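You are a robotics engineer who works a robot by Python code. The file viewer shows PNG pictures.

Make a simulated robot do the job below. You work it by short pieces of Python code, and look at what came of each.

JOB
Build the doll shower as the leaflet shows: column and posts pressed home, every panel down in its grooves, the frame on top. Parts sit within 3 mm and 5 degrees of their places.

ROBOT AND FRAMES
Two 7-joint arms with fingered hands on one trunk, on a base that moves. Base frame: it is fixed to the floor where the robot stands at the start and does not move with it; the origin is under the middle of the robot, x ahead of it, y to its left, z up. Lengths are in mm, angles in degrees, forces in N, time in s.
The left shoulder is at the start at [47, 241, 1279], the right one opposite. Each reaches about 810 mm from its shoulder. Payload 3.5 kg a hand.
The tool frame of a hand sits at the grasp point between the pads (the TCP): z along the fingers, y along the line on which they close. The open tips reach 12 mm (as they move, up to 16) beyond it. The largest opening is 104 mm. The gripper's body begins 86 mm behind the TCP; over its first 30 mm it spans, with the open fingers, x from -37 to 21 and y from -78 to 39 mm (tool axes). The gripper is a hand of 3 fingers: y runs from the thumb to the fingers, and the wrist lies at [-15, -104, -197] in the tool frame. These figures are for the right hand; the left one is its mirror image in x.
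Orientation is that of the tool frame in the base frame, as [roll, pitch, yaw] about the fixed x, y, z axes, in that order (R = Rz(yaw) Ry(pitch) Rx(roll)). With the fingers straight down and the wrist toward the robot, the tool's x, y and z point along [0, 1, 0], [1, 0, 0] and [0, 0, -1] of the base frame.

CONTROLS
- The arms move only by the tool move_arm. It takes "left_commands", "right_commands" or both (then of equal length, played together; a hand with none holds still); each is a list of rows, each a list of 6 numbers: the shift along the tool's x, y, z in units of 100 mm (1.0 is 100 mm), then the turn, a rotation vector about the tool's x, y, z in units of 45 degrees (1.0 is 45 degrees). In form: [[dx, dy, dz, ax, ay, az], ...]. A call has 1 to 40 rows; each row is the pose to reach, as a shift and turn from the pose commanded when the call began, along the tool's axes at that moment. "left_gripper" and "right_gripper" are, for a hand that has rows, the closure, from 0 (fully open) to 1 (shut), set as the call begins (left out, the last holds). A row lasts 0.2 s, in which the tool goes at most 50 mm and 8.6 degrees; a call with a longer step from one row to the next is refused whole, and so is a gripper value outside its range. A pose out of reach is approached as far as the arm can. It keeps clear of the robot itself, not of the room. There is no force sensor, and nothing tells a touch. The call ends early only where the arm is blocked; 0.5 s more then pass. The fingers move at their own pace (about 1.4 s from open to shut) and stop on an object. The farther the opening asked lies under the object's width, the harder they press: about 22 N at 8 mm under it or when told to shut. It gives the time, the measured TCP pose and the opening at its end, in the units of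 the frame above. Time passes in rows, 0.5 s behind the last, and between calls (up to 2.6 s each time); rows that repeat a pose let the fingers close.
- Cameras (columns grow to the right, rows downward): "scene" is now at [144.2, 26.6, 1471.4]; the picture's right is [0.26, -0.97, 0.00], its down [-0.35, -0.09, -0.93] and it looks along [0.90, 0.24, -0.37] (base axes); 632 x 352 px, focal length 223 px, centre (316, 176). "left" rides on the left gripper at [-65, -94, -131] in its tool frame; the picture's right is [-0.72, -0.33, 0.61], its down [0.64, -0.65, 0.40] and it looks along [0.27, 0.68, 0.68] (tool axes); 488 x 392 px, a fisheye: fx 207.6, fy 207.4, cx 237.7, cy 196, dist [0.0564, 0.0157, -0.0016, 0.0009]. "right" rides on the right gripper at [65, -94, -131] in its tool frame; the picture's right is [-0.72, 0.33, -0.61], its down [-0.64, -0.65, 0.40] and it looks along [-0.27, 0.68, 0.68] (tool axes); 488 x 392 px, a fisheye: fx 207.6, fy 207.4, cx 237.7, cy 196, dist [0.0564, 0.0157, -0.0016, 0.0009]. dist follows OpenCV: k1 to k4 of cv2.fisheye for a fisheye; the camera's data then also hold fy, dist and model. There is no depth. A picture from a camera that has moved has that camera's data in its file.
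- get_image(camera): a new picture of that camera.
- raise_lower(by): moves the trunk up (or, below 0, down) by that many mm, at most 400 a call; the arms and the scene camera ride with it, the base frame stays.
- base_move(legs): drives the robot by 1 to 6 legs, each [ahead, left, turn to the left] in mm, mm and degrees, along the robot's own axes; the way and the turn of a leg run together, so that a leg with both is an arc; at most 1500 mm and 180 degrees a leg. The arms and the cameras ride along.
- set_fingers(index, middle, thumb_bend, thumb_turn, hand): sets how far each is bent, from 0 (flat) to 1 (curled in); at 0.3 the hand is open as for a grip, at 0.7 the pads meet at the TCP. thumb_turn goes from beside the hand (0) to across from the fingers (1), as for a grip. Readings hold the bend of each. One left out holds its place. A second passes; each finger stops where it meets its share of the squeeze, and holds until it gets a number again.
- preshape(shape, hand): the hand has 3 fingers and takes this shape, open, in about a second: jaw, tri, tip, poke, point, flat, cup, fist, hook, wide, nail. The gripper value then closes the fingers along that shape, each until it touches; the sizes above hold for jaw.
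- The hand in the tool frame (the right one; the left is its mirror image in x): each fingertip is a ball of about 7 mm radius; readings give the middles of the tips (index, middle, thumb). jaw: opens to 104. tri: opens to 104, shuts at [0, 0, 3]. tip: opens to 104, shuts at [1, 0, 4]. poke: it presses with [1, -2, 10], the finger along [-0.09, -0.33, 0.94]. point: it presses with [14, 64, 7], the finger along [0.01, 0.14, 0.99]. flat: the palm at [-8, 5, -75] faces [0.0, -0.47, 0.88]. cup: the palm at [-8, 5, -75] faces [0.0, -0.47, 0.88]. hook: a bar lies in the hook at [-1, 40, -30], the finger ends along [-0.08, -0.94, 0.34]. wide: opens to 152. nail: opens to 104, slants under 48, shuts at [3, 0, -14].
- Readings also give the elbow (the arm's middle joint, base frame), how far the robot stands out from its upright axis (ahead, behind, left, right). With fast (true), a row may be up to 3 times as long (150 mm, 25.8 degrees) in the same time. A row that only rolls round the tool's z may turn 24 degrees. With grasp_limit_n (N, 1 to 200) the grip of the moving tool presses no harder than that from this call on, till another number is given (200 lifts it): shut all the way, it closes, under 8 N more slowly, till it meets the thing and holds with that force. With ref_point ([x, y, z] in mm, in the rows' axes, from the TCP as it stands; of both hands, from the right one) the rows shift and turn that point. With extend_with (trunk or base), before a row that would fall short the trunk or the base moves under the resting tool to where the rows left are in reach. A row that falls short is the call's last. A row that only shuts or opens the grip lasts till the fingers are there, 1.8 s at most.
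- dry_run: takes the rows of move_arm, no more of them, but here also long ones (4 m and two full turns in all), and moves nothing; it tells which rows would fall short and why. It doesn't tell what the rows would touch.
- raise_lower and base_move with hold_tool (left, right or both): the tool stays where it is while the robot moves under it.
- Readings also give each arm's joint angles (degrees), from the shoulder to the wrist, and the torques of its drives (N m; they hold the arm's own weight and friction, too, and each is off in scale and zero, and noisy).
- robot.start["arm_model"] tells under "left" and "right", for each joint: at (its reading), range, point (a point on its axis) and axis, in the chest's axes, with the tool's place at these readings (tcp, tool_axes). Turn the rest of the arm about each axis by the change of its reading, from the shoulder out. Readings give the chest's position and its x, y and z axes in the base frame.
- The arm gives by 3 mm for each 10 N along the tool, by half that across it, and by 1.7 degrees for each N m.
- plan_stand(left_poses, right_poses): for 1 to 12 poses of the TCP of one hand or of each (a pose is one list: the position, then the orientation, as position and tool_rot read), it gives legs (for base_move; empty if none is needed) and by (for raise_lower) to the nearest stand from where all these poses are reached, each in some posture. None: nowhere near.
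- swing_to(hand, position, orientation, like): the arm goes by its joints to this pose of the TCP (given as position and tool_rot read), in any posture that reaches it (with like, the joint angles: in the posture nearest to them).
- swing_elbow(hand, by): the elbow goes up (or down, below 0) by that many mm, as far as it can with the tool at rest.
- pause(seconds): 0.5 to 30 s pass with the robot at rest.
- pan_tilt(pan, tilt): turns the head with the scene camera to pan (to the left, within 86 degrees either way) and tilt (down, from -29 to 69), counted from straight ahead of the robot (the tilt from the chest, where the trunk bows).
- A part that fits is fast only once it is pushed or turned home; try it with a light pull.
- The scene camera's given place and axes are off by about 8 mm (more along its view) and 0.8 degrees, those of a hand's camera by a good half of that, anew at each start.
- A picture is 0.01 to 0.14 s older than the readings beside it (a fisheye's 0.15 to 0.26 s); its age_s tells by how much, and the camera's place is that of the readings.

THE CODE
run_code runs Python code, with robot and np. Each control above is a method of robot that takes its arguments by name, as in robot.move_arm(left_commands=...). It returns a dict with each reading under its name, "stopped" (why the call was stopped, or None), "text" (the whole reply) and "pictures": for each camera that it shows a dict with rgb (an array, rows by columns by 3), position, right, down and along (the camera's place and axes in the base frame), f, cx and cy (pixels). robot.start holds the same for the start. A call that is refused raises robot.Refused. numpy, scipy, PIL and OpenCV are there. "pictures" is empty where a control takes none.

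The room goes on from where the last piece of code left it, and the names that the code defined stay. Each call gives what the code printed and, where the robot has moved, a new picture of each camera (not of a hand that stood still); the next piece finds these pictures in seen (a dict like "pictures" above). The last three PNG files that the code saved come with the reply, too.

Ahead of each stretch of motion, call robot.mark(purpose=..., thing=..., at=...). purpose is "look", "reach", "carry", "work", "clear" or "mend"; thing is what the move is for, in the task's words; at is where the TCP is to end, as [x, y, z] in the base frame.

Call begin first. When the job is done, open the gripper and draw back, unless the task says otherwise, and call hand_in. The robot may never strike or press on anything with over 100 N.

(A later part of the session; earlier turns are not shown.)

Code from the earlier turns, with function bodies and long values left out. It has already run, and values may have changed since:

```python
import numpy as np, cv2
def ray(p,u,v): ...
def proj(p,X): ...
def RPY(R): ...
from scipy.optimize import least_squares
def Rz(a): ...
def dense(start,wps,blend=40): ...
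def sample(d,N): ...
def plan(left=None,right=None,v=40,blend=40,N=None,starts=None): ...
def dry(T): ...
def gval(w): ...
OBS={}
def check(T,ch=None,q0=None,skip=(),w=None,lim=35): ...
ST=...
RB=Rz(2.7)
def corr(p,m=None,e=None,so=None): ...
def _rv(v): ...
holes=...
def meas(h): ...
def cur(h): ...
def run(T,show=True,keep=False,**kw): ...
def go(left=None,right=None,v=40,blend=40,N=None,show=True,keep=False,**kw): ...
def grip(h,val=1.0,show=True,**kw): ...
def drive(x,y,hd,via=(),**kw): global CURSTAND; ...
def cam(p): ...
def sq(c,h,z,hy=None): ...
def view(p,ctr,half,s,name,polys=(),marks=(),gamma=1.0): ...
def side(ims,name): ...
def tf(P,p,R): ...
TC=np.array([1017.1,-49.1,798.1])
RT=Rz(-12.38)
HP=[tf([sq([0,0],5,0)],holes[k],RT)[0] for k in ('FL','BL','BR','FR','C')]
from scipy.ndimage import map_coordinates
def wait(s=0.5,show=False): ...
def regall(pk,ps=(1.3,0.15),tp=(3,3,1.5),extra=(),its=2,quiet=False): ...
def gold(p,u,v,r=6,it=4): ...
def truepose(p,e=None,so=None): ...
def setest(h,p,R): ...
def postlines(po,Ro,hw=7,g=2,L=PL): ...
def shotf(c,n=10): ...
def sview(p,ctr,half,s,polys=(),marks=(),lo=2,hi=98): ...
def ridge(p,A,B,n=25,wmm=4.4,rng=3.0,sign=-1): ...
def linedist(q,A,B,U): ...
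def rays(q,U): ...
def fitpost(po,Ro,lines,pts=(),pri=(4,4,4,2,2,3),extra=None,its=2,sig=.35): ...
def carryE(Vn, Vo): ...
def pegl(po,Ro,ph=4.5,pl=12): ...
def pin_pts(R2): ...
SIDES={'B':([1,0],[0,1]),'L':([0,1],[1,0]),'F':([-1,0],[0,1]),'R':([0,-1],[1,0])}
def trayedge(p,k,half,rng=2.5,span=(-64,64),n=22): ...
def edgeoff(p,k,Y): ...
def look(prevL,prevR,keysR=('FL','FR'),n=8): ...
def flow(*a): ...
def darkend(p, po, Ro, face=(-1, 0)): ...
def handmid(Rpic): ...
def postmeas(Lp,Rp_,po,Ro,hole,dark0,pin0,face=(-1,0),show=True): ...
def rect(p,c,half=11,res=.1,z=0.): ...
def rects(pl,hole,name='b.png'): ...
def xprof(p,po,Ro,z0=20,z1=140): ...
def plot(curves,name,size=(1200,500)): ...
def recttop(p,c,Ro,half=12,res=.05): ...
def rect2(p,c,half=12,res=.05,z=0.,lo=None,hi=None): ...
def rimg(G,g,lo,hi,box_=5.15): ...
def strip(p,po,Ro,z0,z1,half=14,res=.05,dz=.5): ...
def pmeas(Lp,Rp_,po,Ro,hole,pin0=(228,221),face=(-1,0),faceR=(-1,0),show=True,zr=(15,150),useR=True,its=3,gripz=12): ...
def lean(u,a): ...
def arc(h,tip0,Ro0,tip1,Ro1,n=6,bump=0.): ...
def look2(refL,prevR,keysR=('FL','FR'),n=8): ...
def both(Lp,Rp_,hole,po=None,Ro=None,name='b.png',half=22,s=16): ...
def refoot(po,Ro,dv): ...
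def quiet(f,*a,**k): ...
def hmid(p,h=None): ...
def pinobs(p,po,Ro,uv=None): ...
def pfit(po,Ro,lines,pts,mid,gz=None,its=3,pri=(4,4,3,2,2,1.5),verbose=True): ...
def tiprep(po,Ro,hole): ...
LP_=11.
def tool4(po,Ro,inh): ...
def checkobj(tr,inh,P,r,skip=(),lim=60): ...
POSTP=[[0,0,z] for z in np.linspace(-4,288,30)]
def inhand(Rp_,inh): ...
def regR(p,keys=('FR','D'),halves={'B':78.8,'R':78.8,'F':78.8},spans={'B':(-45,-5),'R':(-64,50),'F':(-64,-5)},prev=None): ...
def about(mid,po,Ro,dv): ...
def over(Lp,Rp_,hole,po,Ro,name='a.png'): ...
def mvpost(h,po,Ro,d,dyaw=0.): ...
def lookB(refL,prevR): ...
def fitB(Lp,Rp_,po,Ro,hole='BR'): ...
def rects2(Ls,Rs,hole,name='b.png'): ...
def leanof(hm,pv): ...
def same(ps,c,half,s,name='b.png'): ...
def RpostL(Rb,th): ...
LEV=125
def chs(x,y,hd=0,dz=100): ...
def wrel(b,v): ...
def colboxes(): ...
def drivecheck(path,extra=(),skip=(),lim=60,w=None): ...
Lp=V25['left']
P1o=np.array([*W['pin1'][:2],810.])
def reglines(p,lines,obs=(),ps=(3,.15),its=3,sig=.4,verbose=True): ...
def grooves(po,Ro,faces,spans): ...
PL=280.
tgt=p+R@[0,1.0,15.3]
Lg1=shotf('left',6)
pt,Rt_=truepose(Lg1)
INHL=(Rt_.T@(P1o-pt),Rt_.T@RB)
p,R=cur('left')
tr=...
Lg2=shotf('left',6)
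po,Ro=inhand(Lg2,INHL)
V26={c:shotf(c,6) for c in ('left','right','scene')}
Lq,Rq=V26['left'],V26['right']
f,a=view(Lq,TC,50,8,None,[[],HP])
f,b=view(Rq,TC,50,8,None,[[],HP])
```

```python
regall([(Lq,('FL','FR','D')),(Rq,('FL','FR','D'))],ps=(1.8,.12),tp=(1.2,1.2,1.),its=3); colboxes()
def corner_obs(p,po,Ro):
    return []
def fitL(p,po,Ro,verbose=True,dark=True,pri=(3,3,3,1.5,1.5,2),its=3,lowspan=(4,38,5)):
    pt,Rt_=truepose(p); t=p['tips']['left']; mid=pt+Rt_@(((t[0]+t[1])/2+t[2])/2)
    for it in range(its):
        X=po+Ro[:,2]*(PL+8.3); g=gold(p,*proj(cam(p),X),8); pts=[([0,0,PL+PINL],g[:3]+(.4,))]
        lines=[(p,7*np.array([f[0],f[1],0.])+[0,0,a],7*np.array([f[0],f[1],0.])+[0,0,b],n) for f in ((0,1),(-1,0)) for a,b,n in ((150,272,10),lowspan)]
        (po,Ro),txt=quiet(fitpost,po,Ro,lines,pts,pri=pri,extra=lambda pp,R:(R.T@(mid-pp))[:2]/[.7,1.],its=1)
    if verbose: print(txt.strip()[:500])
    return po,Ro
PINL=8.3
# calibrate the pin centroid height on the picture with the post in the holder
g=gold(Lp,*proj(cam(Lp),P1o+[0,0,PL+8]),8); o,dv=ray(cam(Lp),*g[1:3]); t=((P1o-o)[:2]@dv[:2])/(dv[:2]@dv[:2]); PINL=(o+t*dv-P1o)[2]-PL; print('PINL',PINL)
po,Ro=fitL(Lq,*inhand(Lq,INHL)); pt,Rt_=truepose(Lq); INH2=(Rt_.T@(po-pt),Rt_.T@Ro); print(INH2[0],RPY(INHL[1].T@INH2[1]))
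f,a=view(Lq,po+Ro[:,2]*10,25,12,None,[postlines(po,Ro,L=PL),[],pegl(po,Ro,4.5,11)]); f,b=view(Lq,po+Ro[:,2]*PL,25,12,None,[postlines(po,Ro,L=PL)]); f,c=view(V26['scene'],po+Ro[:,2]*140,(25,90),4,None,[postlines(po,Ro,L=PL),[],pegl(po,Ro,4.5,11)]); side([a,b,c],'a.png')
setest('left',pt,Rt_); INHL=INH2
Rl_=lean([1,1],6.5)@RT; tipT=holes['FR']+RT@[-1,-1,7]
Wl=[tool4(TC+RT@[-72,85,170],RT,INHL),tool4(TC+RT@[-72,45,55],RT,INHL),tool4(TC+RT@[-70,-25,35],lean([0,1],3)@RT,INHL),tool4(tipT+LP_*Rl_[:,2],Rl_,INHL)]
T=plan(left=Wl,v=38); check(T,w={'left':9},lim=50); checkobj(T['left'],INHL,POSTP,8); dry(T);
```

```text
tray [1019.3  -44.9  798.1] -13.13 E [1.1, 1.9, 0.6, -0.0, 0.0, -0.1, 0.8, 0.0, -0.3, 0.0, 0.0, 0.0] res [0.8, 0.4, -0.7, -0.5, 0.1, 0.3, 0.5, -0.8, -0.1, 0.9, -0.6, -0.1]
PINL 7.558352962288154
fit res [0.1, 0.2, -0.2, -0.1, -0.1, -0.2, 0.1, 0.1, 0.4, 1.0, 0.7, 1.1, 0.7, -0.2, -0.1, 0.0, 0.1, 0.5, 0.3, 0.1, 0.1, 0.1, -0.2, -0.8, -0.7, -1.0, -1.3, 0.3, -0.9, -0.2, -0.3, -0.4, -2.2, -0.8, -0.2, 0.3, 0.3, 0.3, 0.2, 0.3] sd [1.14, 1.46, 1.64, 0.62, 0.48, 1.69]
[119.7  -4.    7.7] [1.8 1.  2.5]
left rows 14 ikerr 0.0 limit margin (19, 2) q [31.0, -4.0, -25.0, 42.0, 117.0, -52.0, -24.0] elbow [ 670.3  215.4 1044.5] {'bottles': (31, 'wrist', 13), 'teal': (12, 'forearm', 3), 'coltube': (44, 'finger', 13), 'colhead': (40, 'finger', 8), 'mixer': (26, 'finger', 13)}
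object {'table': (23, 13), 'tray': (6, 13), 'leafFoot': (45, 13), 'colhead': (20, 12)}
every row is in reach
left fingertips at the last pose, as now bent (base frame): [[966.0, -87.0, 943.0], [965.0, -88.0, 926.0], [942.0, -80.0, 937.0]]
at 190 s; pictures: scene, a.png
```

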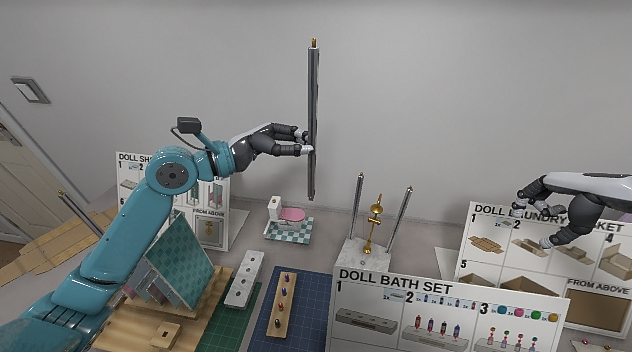

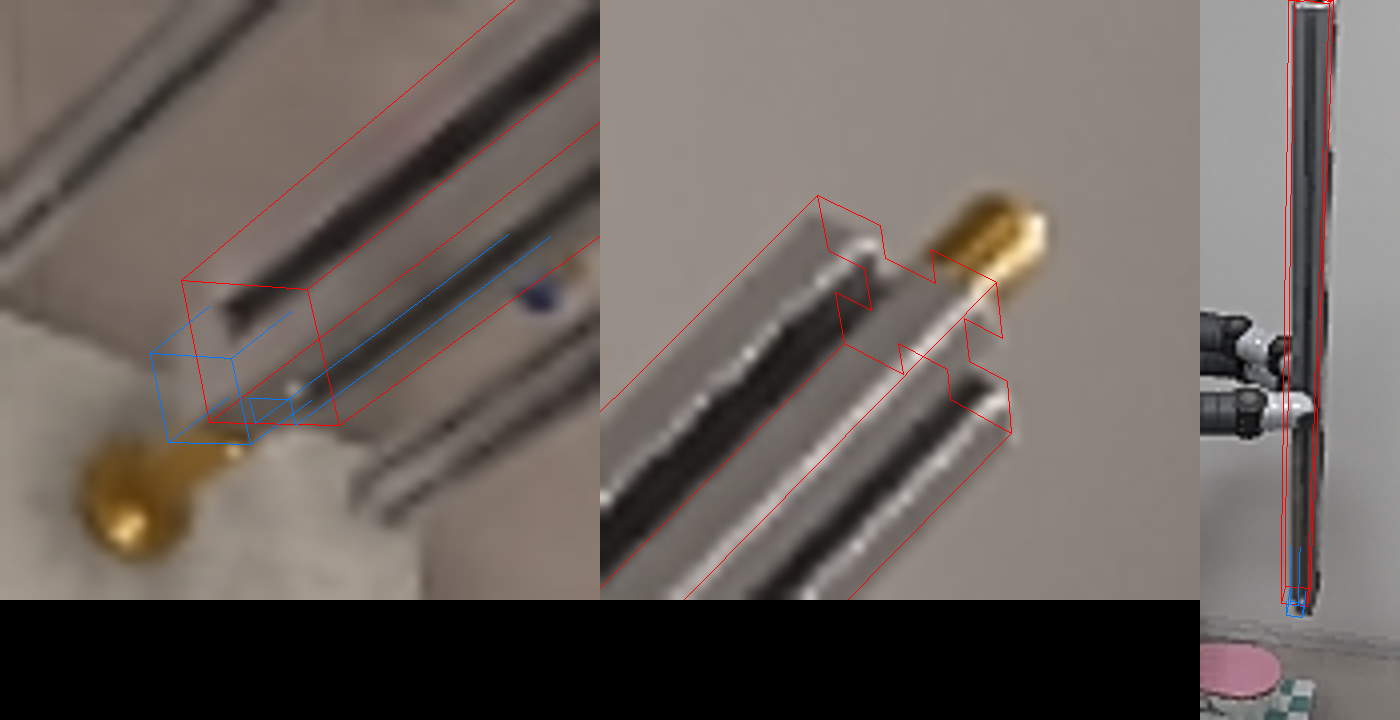

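```python
def dend(p,po,Ro,face,z1=32):
    q=cam(p); I=p.get('f32',p['rgb']).astype(float).mean(-1); f=np.array([face[0],face[1],0.])
    U=ridge(p,po+Ro@(7*f+[0,0,6]),po+Ro@(7*f+[0,0,z1]),10,rng=2.5); c=U.mean(0); d=np.linalg.svd(U-c)[2][0]
    e=proj(q,po+Ro@(6.5*f)); d*=np.sign((e-c)@d); c=c+d*((e-c)@d); s=np.arange(-8,4,.05); n=np.array([-d[1],d[0]]); w=3.6*q['f']/np.linalg.norm(po-q['position'])*.8
    S=lambda o:map_coordinates(I,[c[1]+s*d[1]+o*n[1],c[0]+s*d[0]+o*n[0]],order=1)
    pr=(S(-.4)+S(0)+S(.4))/3; sd=(S(-w)+S(w))/2; lo=np.median(pr[s<-5]); hi=np.median(sd[s<-5])
    k=np.argmax((pr>(lo+hi)/2)&(s>-5)); return c+d*s[k]
pt1,Rt1=truepose(Lg1); INH0=(Rt1.T@(P1o-pt1),Rt1.T@RB)
for nm,p_,po_,Ro_ in (('holder',Lp,P1o,RB),('g2',Lg2,*inhand(Lg2,INH0)),('q',Lq,*inhand(Lq,INH0))):
    out=[]
    for f in ((0,1),(-1,0)):
        uv=dend(p_,po_,Ro_,f); zs=np.arange(-5,8,.1); P=proj(cam(p_),po_+np.array([[7*f[0],7*f[1],z] for z in zs])@Ro_.T); k=np.linalg.norm(P-uv,axis=1).argmin(); out.append((round(zs[k],1),np.round(uv-P[k],2).tolist()))
    g=gold(p_,*proj(cam(p_),po_+Ro_[:,2]*(PL+PINL)),8); print(nm,out,np.round(np.array(g[1:3])-proj(cam(p_),po_+Ro_[:,2]*(PL+PINL)),2))
```

```text
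holder [(np.float64(-1.6), [-0.11, -0.16]), (np.float64(0.6), [0.06, 0.11])] [-0.5 -0.5]
g2 [(np.float64(4.1), [0.92, 1.1]), (np.float64(3.5), [1.18, 1.57])] [-1.2  0.3]
code158:3: RuntimeWarning: Mean of empty slice.
  U=ridge(p,po+Ro@(7*f+[0,0,6]),po+Ro@(7*f+[0,0,z1]),10,rng=2.5); c=U.mean(0); d=np.linalg.svd(U-c)[2][0]
Traceback (most recent call last):
  File "code158", line 12, in <module>
    uv=dend(p_,po_,Ro_,f); zs=np.arange(-5,8,.1); P=proj(cam(p_),po_+np.array([[7*f[0],7*f[1],z] for z in zs])@Ro_.T); k=np.linalg.norm(P-uv,axis=1).argmin(); out.append((round(zs[k],1),np.round(uv-P[k],2).tolist()))
  File "code158", line 3, in dend
    U=ridge(p,po+Ro@(7*f+[0,0,6]),po+Ro@(7*f+[0,0,z1]),10,rng=2.5); c=U.mean(0); d=np.linalg.svd(U-c)[2][0]
                                                                                   ~~~~~~~~~~~~~^^^^^
numpy.linalg.LinAlgError: 1-dimensional array given. Array must be at least two-dimensional
at 190 s; pictures: none, as the robot has not moved
```

```python
def fitL(p,po,Ro,verbose=True,pri=(4,4,3,2,2,2),its=3,lowspan=(4,38,5),more=None,ends=((0,1),(-1,0))):
    pt,Rt_=truepose(p); t=p['tips']['left']; mid=pt+Rt_@(((t[0]+t[1])/2+t[2])/2)
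    for it in range(its):
        g=gold(p,*proj(cam(p),po+Ro[:,2]*(PL+PINL)),8); pts=[([0,0,PL+PINL],g[:3]+(.4,))]
        for f in ends:
            try: pts.append(([7*f[0],7*f[1],.5],(p,*dend(p,po,Ro,f),.5)))
            except Exception as ex_: pass
        lines=[(p,7*np.array([f[0],f[1],0.])+[0,0,a],7*np.array([f[0],f[1],0.])+[0,0,b],n) for f in ((0,1),(-1,0)) for a,b,n in ((150,272,10),lowspan)]
        (po,Ro),txt=quiet(fitpost,po,Ro,lines,pts+(more or []),pri=pri,extra=lambda pp,R:(R.T@(mid-pp))[:2]/[.7,1.],its=1)
    if verbose: print(txt.strip()[:500])
    return po,Ro
for nm,p_,ini in (('g1',Lg1,inhand(Lg1,INH0)),('g2',Lg2,inhand(Lg2,INH0)),('q',Lq,(po,Ro))):
    po_,Ro_=fitL(p_,*ini); pt,Rt_=truepose(p_); INHL=(Rt_.T@(po_-pt),Rt_.T@Ro_); print(nm,INHL[0],RPY(INH0[1].T@INHL[1]))
po,Ro=po_,Ro_
f,a=view(Lq,po+Ro[:,2]*10,25,12,None,[postlines(po,Ro,L=PL),[],pegl(po,Ro,4.5,11)]); f,b=view(Lq,po+Ro[:,2]*PL,25,12,None,[postlines(po,Ro,L=PL)]); f,c=view(V26['scene'],po+Ro[:,2]*150,(25,95),4,None,[postlines(po,Ro,L=PL),[],pegl(po,Ro,4.5,11)]); side([a,b,c],'a.png')
Wl=[tool4(TC+RT@[-76,40,215],RT,INHL),tool4(TC+RT@[-74,10,70],RT,INHL),tool4(TC+RT@[-70,-35,35],lean([0,1],3)@RT,INHL),tool4(tipT+LP_*Rl_[:,2],Rl_,INHL)]
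T=plan(left=Wl,v=38); check(T,w={'left':9},lim=50); checkobj(T['left'],INHL,POSTP,8)
```

```text
fit res [0.2, 0.2, 1.3, -0.8, -1.7, 0.6, -0.9, -0.5, -0.1, -0.5, -0.7, -0.2, -0.1, 0.0, 0.4, 0.5, -1.0, 0.1, -0.3, 0.1, -0.2, 0.7, 0.7, 0.2, 0.5, 0.5, 0.3, 0.3, 0.2, -0.2, -0.3, 1.3, 0.1, 0.0, -0.1, 0.0, 0.7, 0.1, 0.0, -0.0, 0.1, 0.0, 0.0, 0.2] sd [0.91, 1.16, 1.59, 0.64, 0.49, 1.6]
g1 [120.1  -3.5  12.3] [0.  0.1 3. ]
fit res [0.8, 0.1, -0.1, 1.4, -0.2, 0.2, -0.5, -0.5, -0.5, -0.3, -0.4, -0.2, 0.3, 0.4, 0.3, 1.5, -1.1, -0.7, -0.3, -0.2, -0.2, 0.9, 0.5, 1.0, 0.3, 0.4, -0.0, -0.5, -0.3, -0.3, -0.3, -0.1, 0.0, 1.5, 1.5, 1.0, -0.2, 3.8, -0.1, 0.1, 0.3, 0.2, 0.1, -0.1] sd [0.94, 1.22, 1.77, 0.67, 0.53, 1.69]
g2 [117.1  -6.4  13.1] [ 1.1  1.5 -1. ]
fit res [0.6, -0.2, -0.2, 0.5, -0.4, 0.6, -0.3, -0.4, -0.4, -0.3, -0.2, 0.2, 0.2, 0.6, 0.6, 0.9, -0.3, -0.2, -0.1, 0.0, 0.0, 0.6, 0.5, 0.8, 0.3, 0.4, -0.2, -0.7, -0.5, -0.9, -1.2, -0.7, -0.1, 0.0, 0.2, 0.8, -4.5, 1.6, -0.0, 0.0, 0.0, 0.0, 0.0, 0.1] sd [0.96, 1.21, 1.78, 0.67, 0.53, 1.61]
q [117.8  -2.1  10.1] [1.7 0.9 2.9]
left rows 13 ikerr 0.0 limit margin (20, 2) q [31.0, -3.0, -25.0, 42.0, 117.0, -52.0, -24.0] elbow [ 671.1  216.6 1044.8] {'bottles': (29, 'wrist', 12), 'teal': (26, 'forearm', 3), 'coltube': (45, 'finger', 12), 'colhead': (20, 'finger', 8), 'mixer': (27, 'finger', 12)}
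object {'table': (23, 12), 'tray': (6, 12), 'leafFoot': (45, 12), 'colhead': (21, 11)}
at 190 s; pictures: a.png
```

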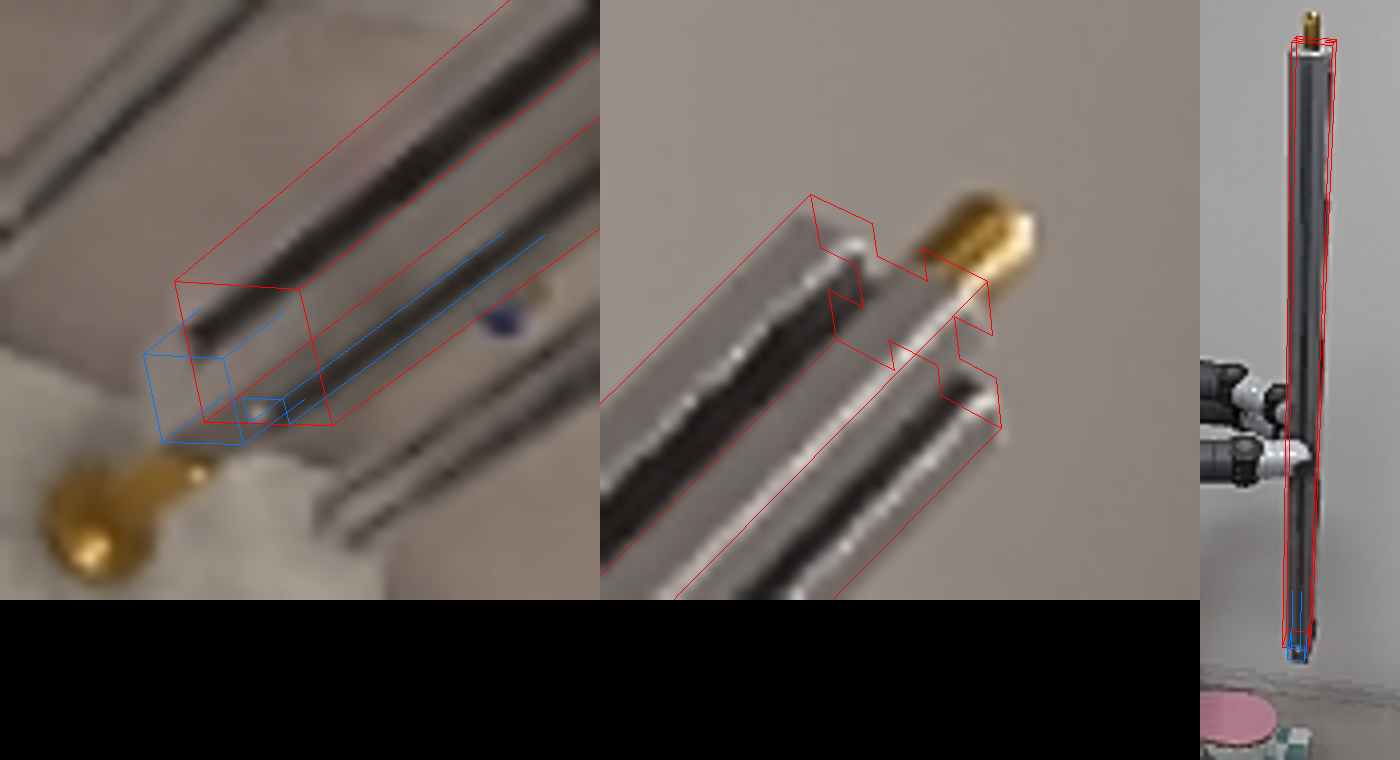

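```python
AX0=-(INH0[0]@INH0[1][:,2]); print('lever',AX0)
def fitL(p,po,Ro,verbose=True,pri=(4,4,3,2,2,2),its=3,lowspan=(4,38,5),more=None,ends=((0,1),(-1,0)),sax=.35):
    pt,Rt_=truepose(p); mid=pt+Rt_@np.array([0,-2.8,3.8])
    for it in range(its):
        g=gold(p,*proj(cam(p),po+Ro[:,2]*(PL+PINL)),8); pts=[([0,0,PL+PINL],g[:3]+(.5,))]
        for f in ends:
            try: pts.append(([7*f[0],7*f[1],.5],(p,*dend(p,po,Ro,f),.5)))
            except Exception as ex_: pass
        lines=[(p,7*np.array([f[0],f[1],0.])+[0,0,a],7*np.array([f[0],f[1],0.])+[0,0,b],n) for f in ((0,1),(-1,0)) for a,b,n in ((150,272,10),lowspan)]
        (po,Ro),txt=quiet(fitpost,po,Ro,lines,pts+(more or []),pri=pri,extra=lambda pp,R:np.append((R.T@(mid-pp))[:2]/[1.5,.8],(R[:,2]@(pt-pp)-AX0)/sax),its=1)
    if verbose: print(txt.strip()[:500])
    return po,Ro
for nm,p_,ini in (('g1',Lg1,inhand(Lg1,INH0)),('g2',Lg2,inhand(Lg2,INH0)),('q',Lq,(po,Ro))):
    po_,Ro_=fitL(p_,*ini); pt,Rt_=truepose(p_); INHL=(Rt_.T@(po_-pt),Rt_.T@Ro_); print(nm,INHL[0],RPY(INH0[1].T@INHL[1]),INHL[0]+INHL[1][:,2]*AX0)
po,Ro=po_,Ro_
f,a=view(Lq,po+Ro[:,2]*10,25,12,None,[postlines(po,Ro,L=PL),[],pegl(po,Ro,4.5,11)]); f,b=view(Lq,po+Ro[:,2]*PL,25,12,None,[postlines(po,Ro,L=PL)]); f,c=view(V26['scene'],po+Ro[:,2]*150,(25,95),4,None,[postlines(po,Ro,L=PL),[],pegl(po,Ro,4.5,11)]); side([a,b,c],'a.png')
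side([view(p_,(240,235),(45,45),7,None)[1] for p_ in (Lg1,Lg2,Lq)],'b.png')
```

```text
lever 121.80188096641866
fit res [0.2, 0.2, 1.2, -0.7, -1.7, 0.5, -0.6, -0.4, -0.0, -0.4, -0.6, -0.1, -0.0, 0.1, 0.5, 0.5, -1.1, 0.1, -0.3, 0.1, -0.2, 0.5, 0.4, -0.1, 0.3, 0.4, 0.2, 0.2, 0.1, -0.2, -0.3, 1.3, 0.1, 0.0, -0.1, 0.0, 0.2, -0.2, -0.1, 0.0, -0.0, 0.0, -0.0, -0.0, 0.2] sd [0.42, 0.53, 0.34, 0.2, 0.16, 1.64]
g1 [121.1  -3.1  13.2] [-0.4 -0.2  2.7] [-0.3 -3.2  3.7]
fit res [0.5, -0.1, -0.1, 1.7, -0.2, 0.1, -0.4, -0.5, -0.4, -0.3, 0.0, 0.0, 0.4, 0.8, 0.5, 2.1, -1.2, -0.8, -0.5, -0.3, -0.4, 0.9, 0.5, 0.3, 0.3, 0.1, -0.3, -0.9, -0.6, -0.7, -0.6, 0.2, 0.1, 1.6, 1.8, 1.4, 0.4, 3.5, -0.1, -0.0, -0.0, -0.0, -0.0, -0.0, -0.1] sd [0.4, 0.49, 0.33, 0.2, 0.16, 1.71]
g2 [120.8  -4.6  16. ] [-0.4  0.4 -0.6] [-0.6 -3.4  6.5]
fit res [0.2, -0.2, -0.1, 0.6, -0.3, 0.3, -0.3, -0.2, -0.1, -0.3, 0.1, -0.1, 0.5, 1.1, 0.7, 1.1, -0.5, -0.4, -0.3, -0.1, -0.0, 0.6, 0.4, 0.2, 0.2, 0.1, -0.2, -0.7, -0.8, -1.1, -1.5, -0.4, 0.2, 0.3, 0.6, 0.7, -1.9, 1.3, -0.1, -0.0, 0.0, -0.0, 0.0, 0.0, 0.0] sd [0.38, 0.47, 0.33, 0.19, 0.15, 1.62]
q [121.2  -0.3  12.8] [ 0.2 -0.   3.5] [-0.3  0.   4.7]
at 190 s; pictures: a.png, b.png
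```

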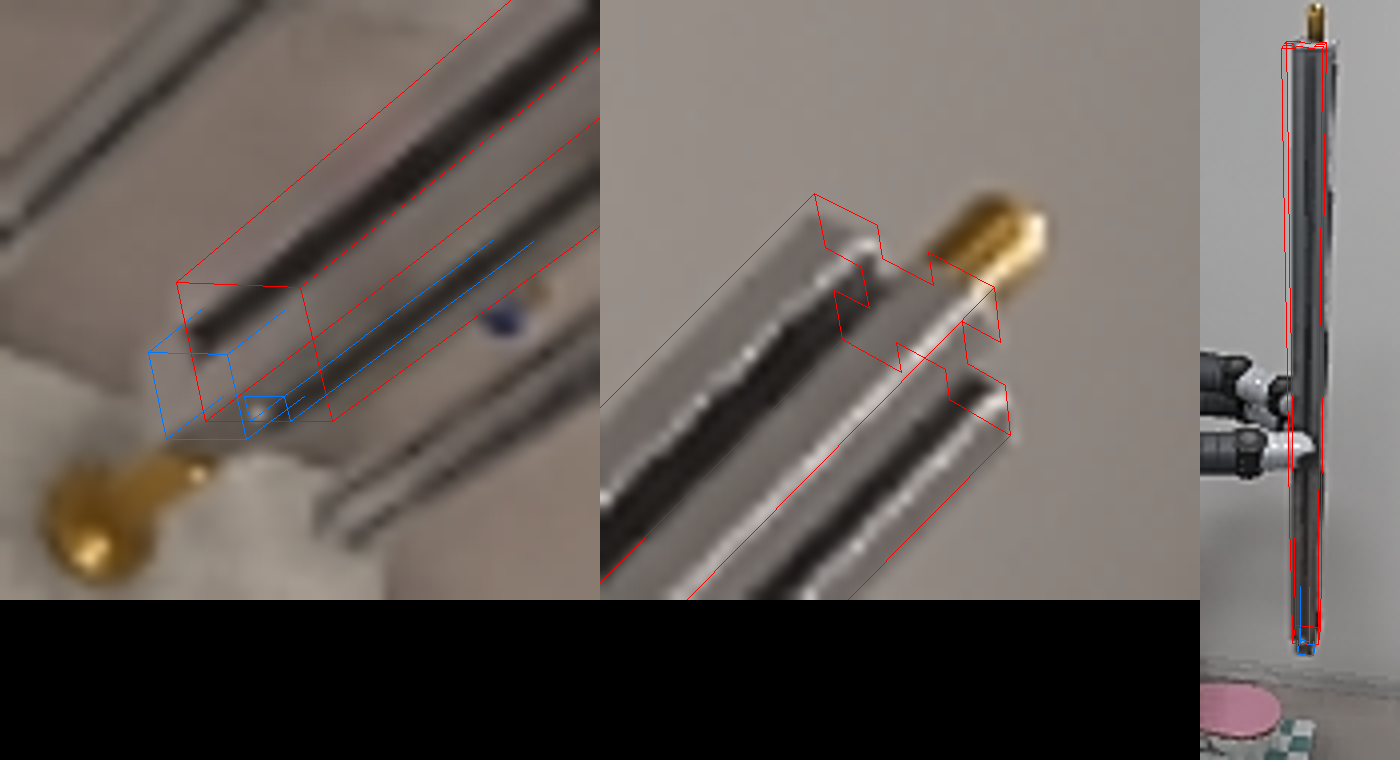

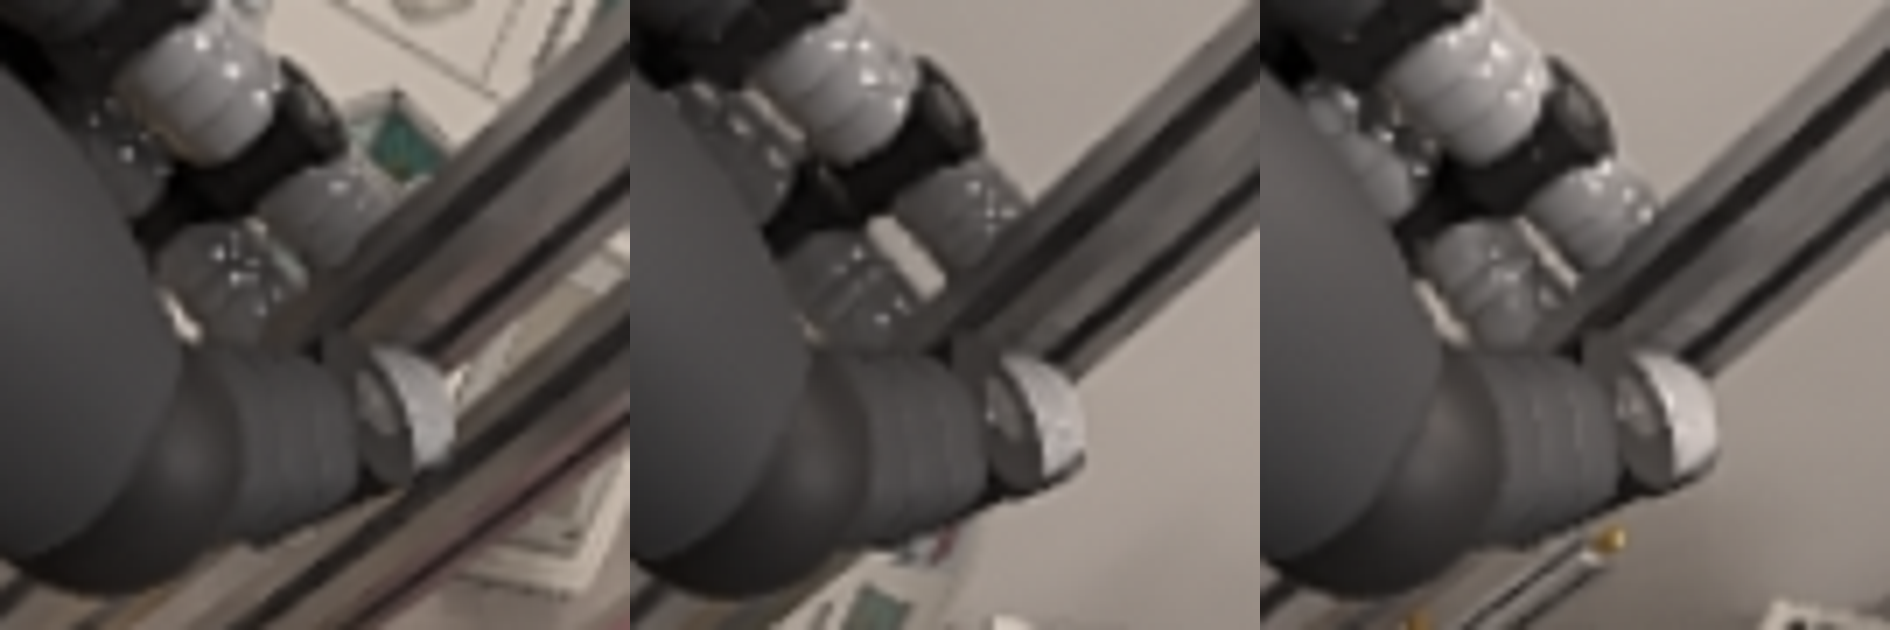

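```python
INHL=(np.array([121.2,-2.3,13.3]),INH0[1]@Rz(1.5))
Wl=[tool4(TC+RT@[-78,35,215],RT,INHL),tool4(TC+RT@[-76,10,70],RT,INHL),tool4(TC+RT@[-72,-35,35],lean([0,1],3)@RT,INHL),tool4(tipT+LP_*Rl_[:,2],Rl_,INHL)]
T=plan(left=Wl,v=38); check(T,w={'left':9},lim=40); checkobj(T['left'],INHL,POSTP,8,lim=40)
robot.mark(purpose='carry',thing='post',at=Wl[-1][0].tolist())
run(T); wait()
La,Ra=shotf('left',8),shotf('right',8); tauL=np.array(ST['left_joint torques'])
po,Ro=inhand(La,INHL); f,a=view(La,(170,300),(110,85),6,'a.png',[postlines(po,Ro,L=PL),HP,pegl(po,Ro,4.5,11),[tf([sq([0,0],78.8,0)],TC,RT)[0]]])
```

```text
left rows 13 ikerr 0.0 limit margin (21, 2) q [29.0, -2.0, -25.0, 48.0, 113.0, -48.0, -18.0] elbow [ 662.4  222.4 1039. ] {'teal': (28, 'forearm', 3), 'colhead': (19, 'finger', 8), 'mixer': (27, 'finger', 12)}
object {'table': (23, 12), 'tray': (6, 12), 'colhead': (21, 11)}
    left meas-cmd [1.8 4.  0.8] [-0.17, -0.14, 0.08]
t 192.9 base [468.9, 3.3, 0.5] chest [491.1, 4.5, 1300.7] trunk [-394.0, 360.0]
  left [958.4, -77.7, 937.4] [-79.3, 85.8, 176.3] w 6.9 q [28.6, -3.0, -21.9, 48.6, 109.1, -50.0, -17.2] el [658.9, 217.2, 1037.0]
  right [918.7, -284.5, 1156.5] [178.7, -5.3, 105.4] w 44.8 q [48.8, 64.1, -24.7, 122.1, 70.9, -83.2, 29.9] el [634.0, -502.6, 1216.3]
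at 193 s; pictures: scene, left, a.png
```

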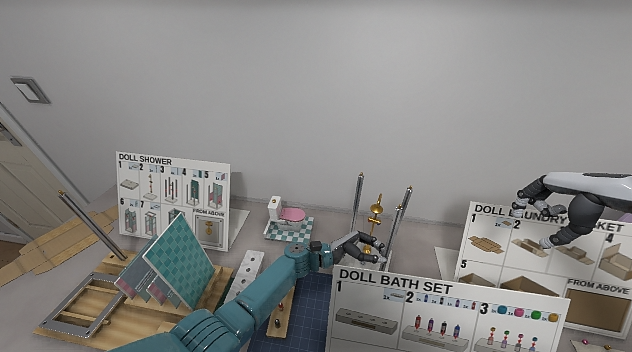

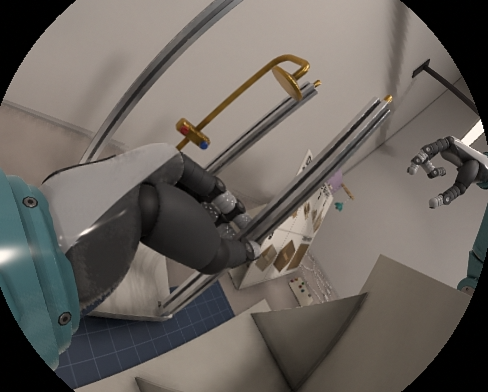

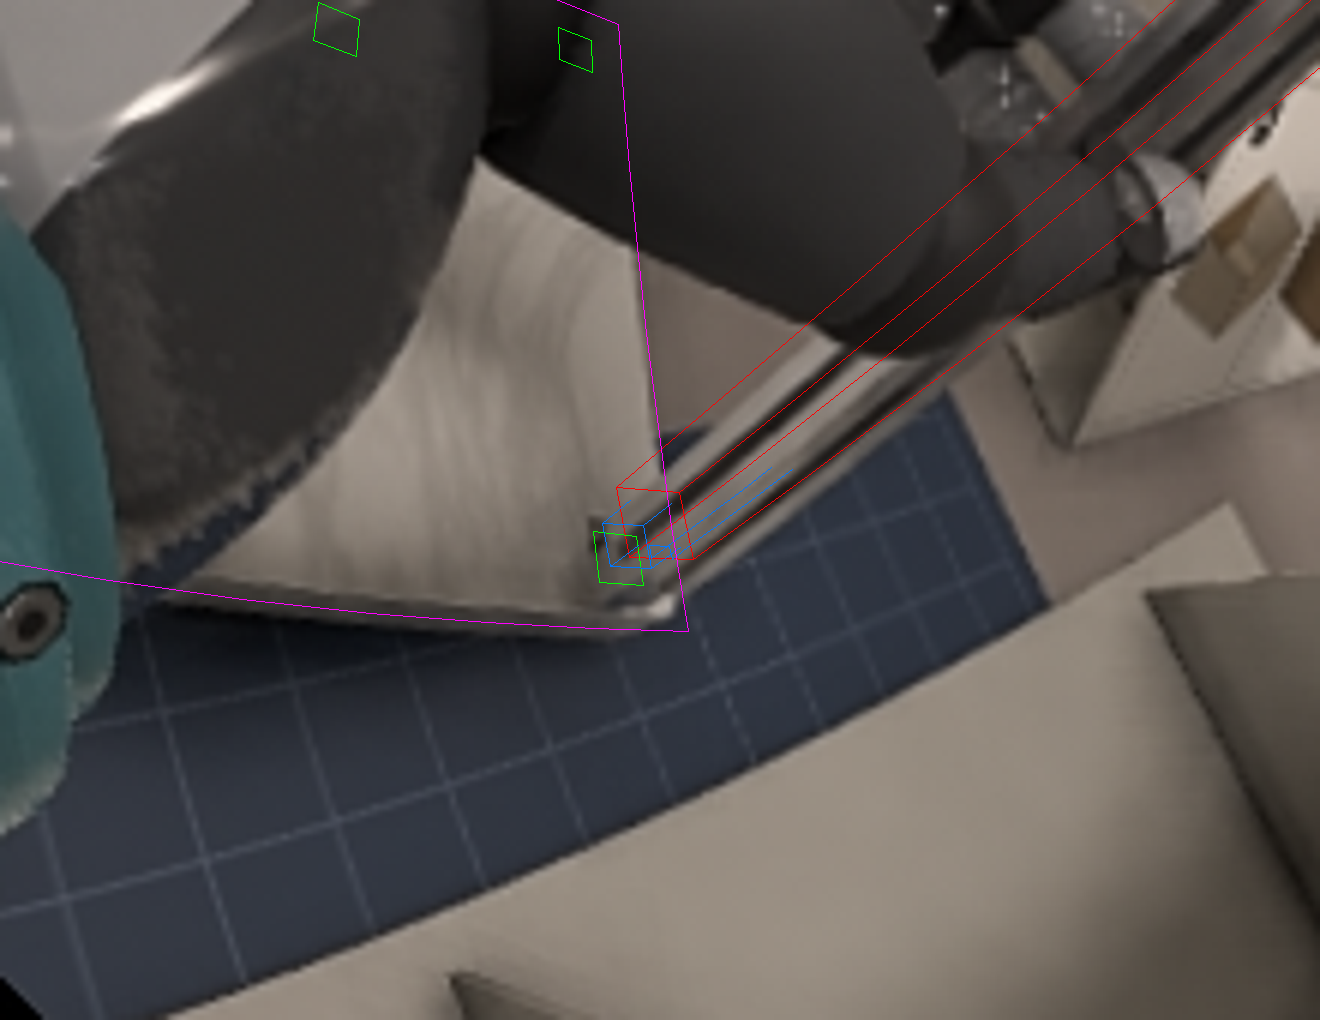

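```python
print(La['tips']['left'].tolist(),ST['left_bend'])
def regL2(p,prev=None,spans={'F':(-55,5),'R':(-40,5)},posts=True,verbose=True):
    if prev is not None: p['E']=prev['E'].copy()
    lines=grooves(holes['BL'],RT,[(-1,0)],[(90,230,10)])+grooves(holes['BR'],RT,[(0,1)],[(150,272,10)]) if posts else []
    for it in range(3):
        q0=corr(p); A0=np.stack([q0['right'],q0['down'],q0['along']],1); Ls=[]
        for a,b,n in lines:
            U=ridge(p,a,b,n,rng=4 if it==0 else 2)
            if len(U)>2: Ls.append((a,b,rays(q0,U)@A0,.6))
        for k,sp in spans.items():
            Y=trayedge(p,k,78.8,rng=4 if it==0 else 2,span=sp); nn,tt=[np.array(a+[0.]) for a in SIDES[k]]
            if len(Y)>3: Ls.append((TC+RT@(nn*78.8-tt*60),TC+RT@(nn*78.8+tt*60),rays(q0,Y)@A0,.3))
        X=holes['BR']+[0,0,PL+PINL]; obs=[(X,gold(p,*proj(cam(p),X),6)[:3]+(.6,))] if posts else []
        def res(e):
            q=corr(p,None,e); A=np.stack([q['right'],q['down'],q['along']],1)
            return np.concatenate([(proj(q,X)-o[1:3])/o[3] for X,o in obs]+[linedist(q,a,b,d@A.T)/(sg*np.sqrt(len(d)/4)) for a,b,d,sg in Ls]+[e/np.array([2.5]*3+[.12]*3)])
        s=least_squares(res,p.get('E',np.zeros(6)),loss='soft_l1',f_scale=1.5); p['E']=s.x
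    if verbose: print('E',np.round(s.x,2).tolist(),[len(l[2]) for l in Ls],'res',np.round(s.fun[:-6],1).tolist())
regL2(La,Lq)
pt,Rt_=truepose(La); print(pt-meas('left')[0], pt-cur('left')[0])
po,Ro=inhand(La,INHL)
f,a=view(La,(300,130),(110,75),6,'b.png',[postlines(po,Ro,L=PL),postlines(holes['BR'],RT,L=PL)+postlines(holes['BL'],RT,L=PL)])
fa,a=sview(La,holes['FR']+[0,0,8],(20,18),20,[postlines(po,Ro,L=PL),HP,pegl(po,Ro,4.5,11),[tf([sq([0,0],78.8,0)],TC,RT)[0]]]); fa,b=sview(La,holes['FR']+[0,0,8],(20,18),20); side([a,b],'a.png')
Ra['E']=Rq['E']; f,a=view(Ra,holes['FR']+[0,0,120],(60,55),8,'c.png',[postlines(po,Ro,L=PL),HP,pegl(po,Ro,4.5,11)])
```

```text
[[-6.0, 9.4, 3.6], [12.5, 8.9, 3.0], [-0.6, -15.3, 2.3]] [0.69, 0.7, 0.65, 1.0]
E [0.91, 2.94, -0.08, 0.0, 0.03, -0.1] [10, 9, 21, 22] res [-1.6, 1.3, 0.4, 0.4, 0.3, 0.4, 0.2, 0.4, 0.4, 0.5, 0.6, 0.6, -0.2, -0.3, -0.3, -0.2, -0.3, -0.2, -0.2, -0.3, -0.2, -0.4, -0.1, -0.2, -0.3, 0.3, 0.5, 0.1, -0.0, -0.2, -0.3, 0.4, 0.1, -0.1, -0.3, 0.4, 0.2, -0.2, -0.5, 0.3, 0.0, 0.5, 0.2, -0.0, -0.4, -0.5, -0.5, -0.3, -0.1, 0.1, 0.2, 0.2, 0.1, -0.0, -0.0, -0.1, -0.4, -0.4, -0.4, -0.3, -0.2, -0.1, -0.1, -0.1]
[-2.7 -1.2 -0.9] [-2.2  0.4 -0.8]
at 193 s; pictures: b.png, a.png, c.png
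```

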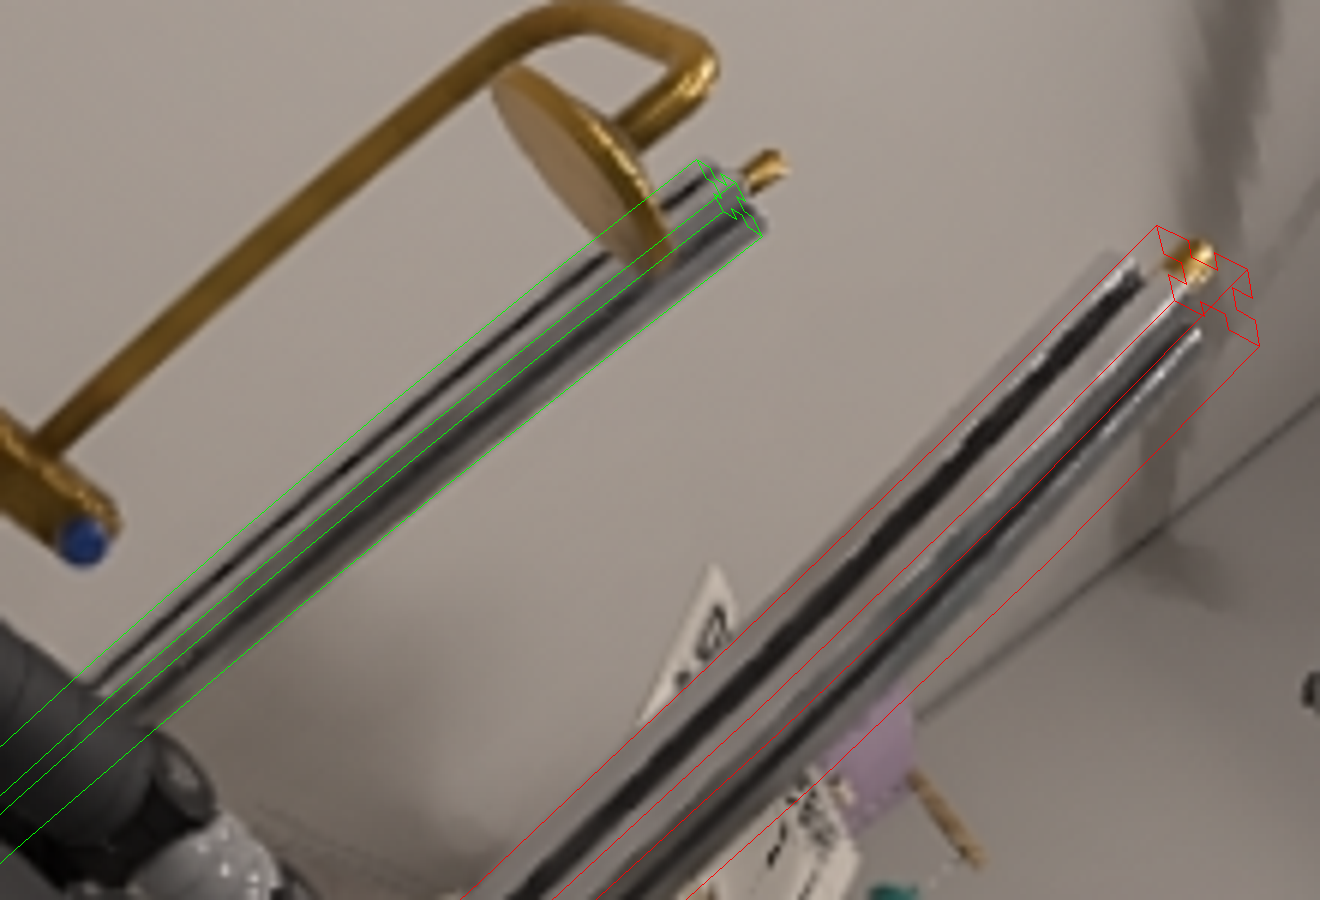

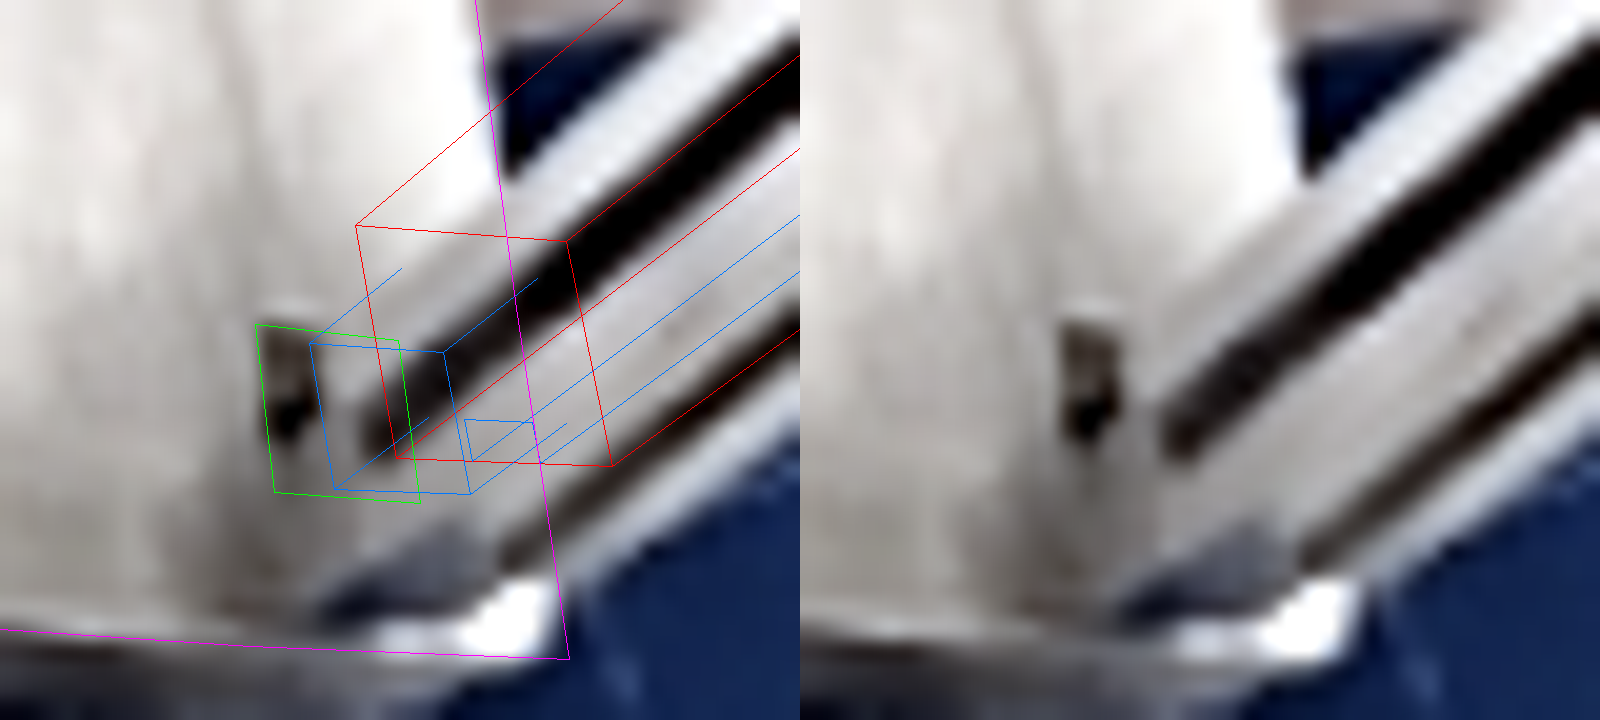

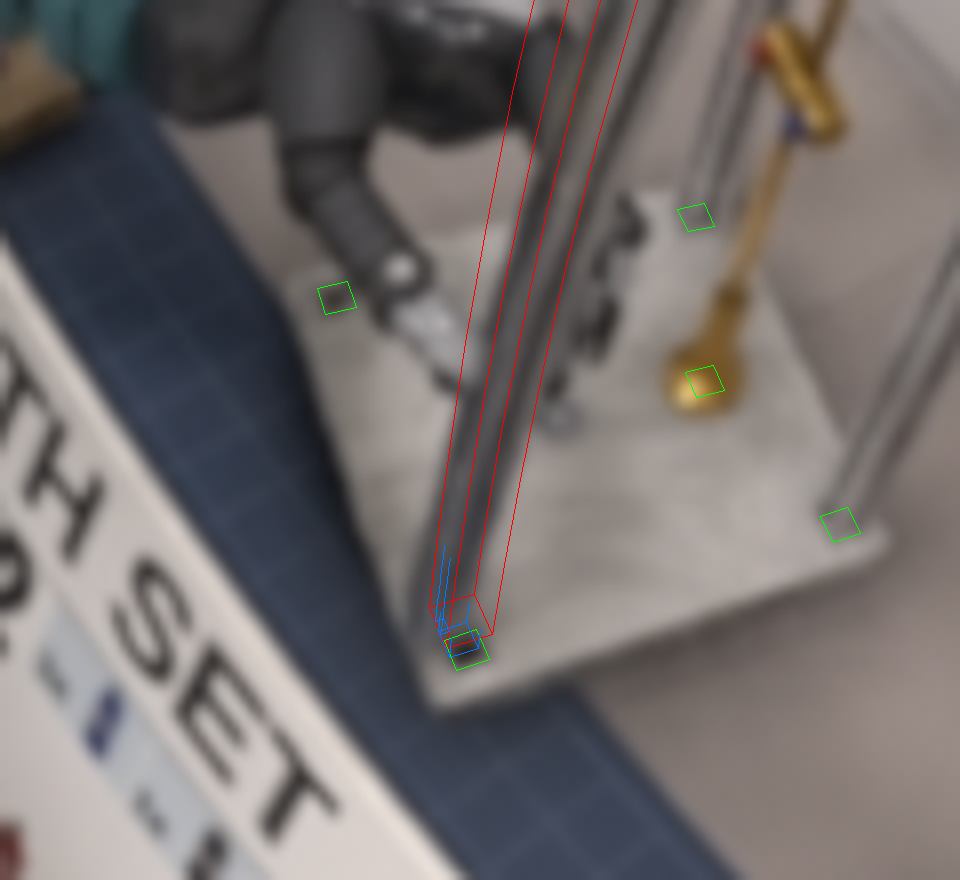

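```python
def dend1(p,po,Ro,f):
    uv=dend(p,po,Ro,f); return p,f,uv
def fit2(Lp,Rp_,po,Ro,verbose=True,its=3,pri=(4,4,4,2,2,2),rspans=((8,100,8),(150,270,10)),ax=None,rface=(0,-1),zend=2.5):
    pt,Rt_=truepose(Lp); mid=pt+Rt_@np.array([0,-2.8,3.5])
    for it in range(its):
        pts=[([0,0,PL+PINL],gold(Lp,*proj(cam(Lp),po+Ro[:,2]*(PL+PINL)),8)[:3]+(.5,))]
        lines=[(Lp,7*np.array([f[0],f[1],0.])+[0,0,a],7*np.array([f[0],f[1],0.])+[0,0,b],n) for f in ((0,1),(-1,0)) for a,b,n in ((150,272,10),(5,38,6))]
        if Rp_ is not None:
            pts.append(([0,0,PL+6.3],gold(Rp_,*proj(cam(Rp_),po+Ro[:,2]*(PL+6.3)),6)[:3]+(.6,)))
            lines+=[(Rp_,7*np.array([*rface,0.])+[0,0,a],7*np.array([*rface,0.])+[0,0,b],n) for a,b,n in rspans]
        for f in ((0,1),(-1,0)):
            try: pts.append(([7*f[0],7*f[1],zend],(Lp,*dend(Lp,po,Ro,f),.8)))
            except Exception as ex_: pass
        (po,Ro),txt=quiet(fitpost,po,Ro,lines,pts,pri=pri,extra=lambda pp,R:np.append((R.T@(mid-pp))[:2]/[1.2,1.],[(R[:,2]@(pt-pp)-ax)/.5] if ax else []),its=1)
    if verbose: print(txt.strip()[:700])
    print('lever',round(Ro[:,2]@(pt-po),1),'mid off',(Ro.T@(mid-po))[:2]); return po,Ro
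def tiltabout(po,Ro,c,rv): D=_rv(np.radians(RT@np.array(rv,float))); return c+D@(po-c),D@Ro
po1,Ro1_=tiltabout(po,Ro,pt,[0,3,0]); po1=po1-Ro1_[:,2]*2
poA,RoA=fit2(La,Ra,po1,Ro1_); tiprep(poA,RoA,'FR')
def over2(Lp,Rp_,hole,po,Ro):
    G=[postlines(po,Ro,L=PL),HP,pegl(po,Ro,4.5,11)]
    fa,a=sview(Lp,holes[hole]+[0,0,8],(15,16),20,G); fa,b=sview(Lp,holes[hole]+[0,0,8],(15,16),20); fb,c=sview(Rp_,holes[hole]+[0,0,8],(15,16),20,G); side([a,b,c],'a.png')
over2(La,Ra,'FR',poA,RoA)
G=[postlines(poA,RoA,L=PL)]; side([view(La,poA+RoA[:,2]*270,25,12,None,G)[1],view(Ra,poA+RoA[:,2]*260,25,12,None,G)[1],view(La,(240,235),(45,43),7,None)[1]],'b.png')
```

```text
fit res [-1.2, 0.8, 8.4, -5.4, -1.6, 1.2, 3.1, -2.3, 0.3, 0.3, 0.4, 0.5, 0.4, 0.4, 0.4, 1.1, 1.0, 1.1, 0.9, -0.1, -0.2, 0.0, 0.1, 0.4, 1.3, 1.5, 0.6, 0.1, -1.4, -1.1, -1.9, -2.1, -2.5, -3.6, -1.0, -0.0, -0.4, -0.3, -0.5, -0.4, 4.9, -2.5, -1.3, 0.1, 1.1, 2.1, 2.4, -4.8, -3.8, -2.9, -2.4, -0.6, 0.0, 0.8, 1.1, 2.2, 2.9, 0.6, -0.4, 0.0, -0.1, -0.4, -0.1, -0.1, 0.9] sd [0.28, 0.72, 0.63, 0.31, 0.13, 1.75]
lever 129.1 mid off [ 0.7 -0.4]
foot [-7.8  2.7 11. ] tip [-9.   1.8  0.1] low corner [-4.8  6.5 -0.8] tilt [-4.5  6.6  3.2]
at 193 s; pictures: a.png, b.png
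```

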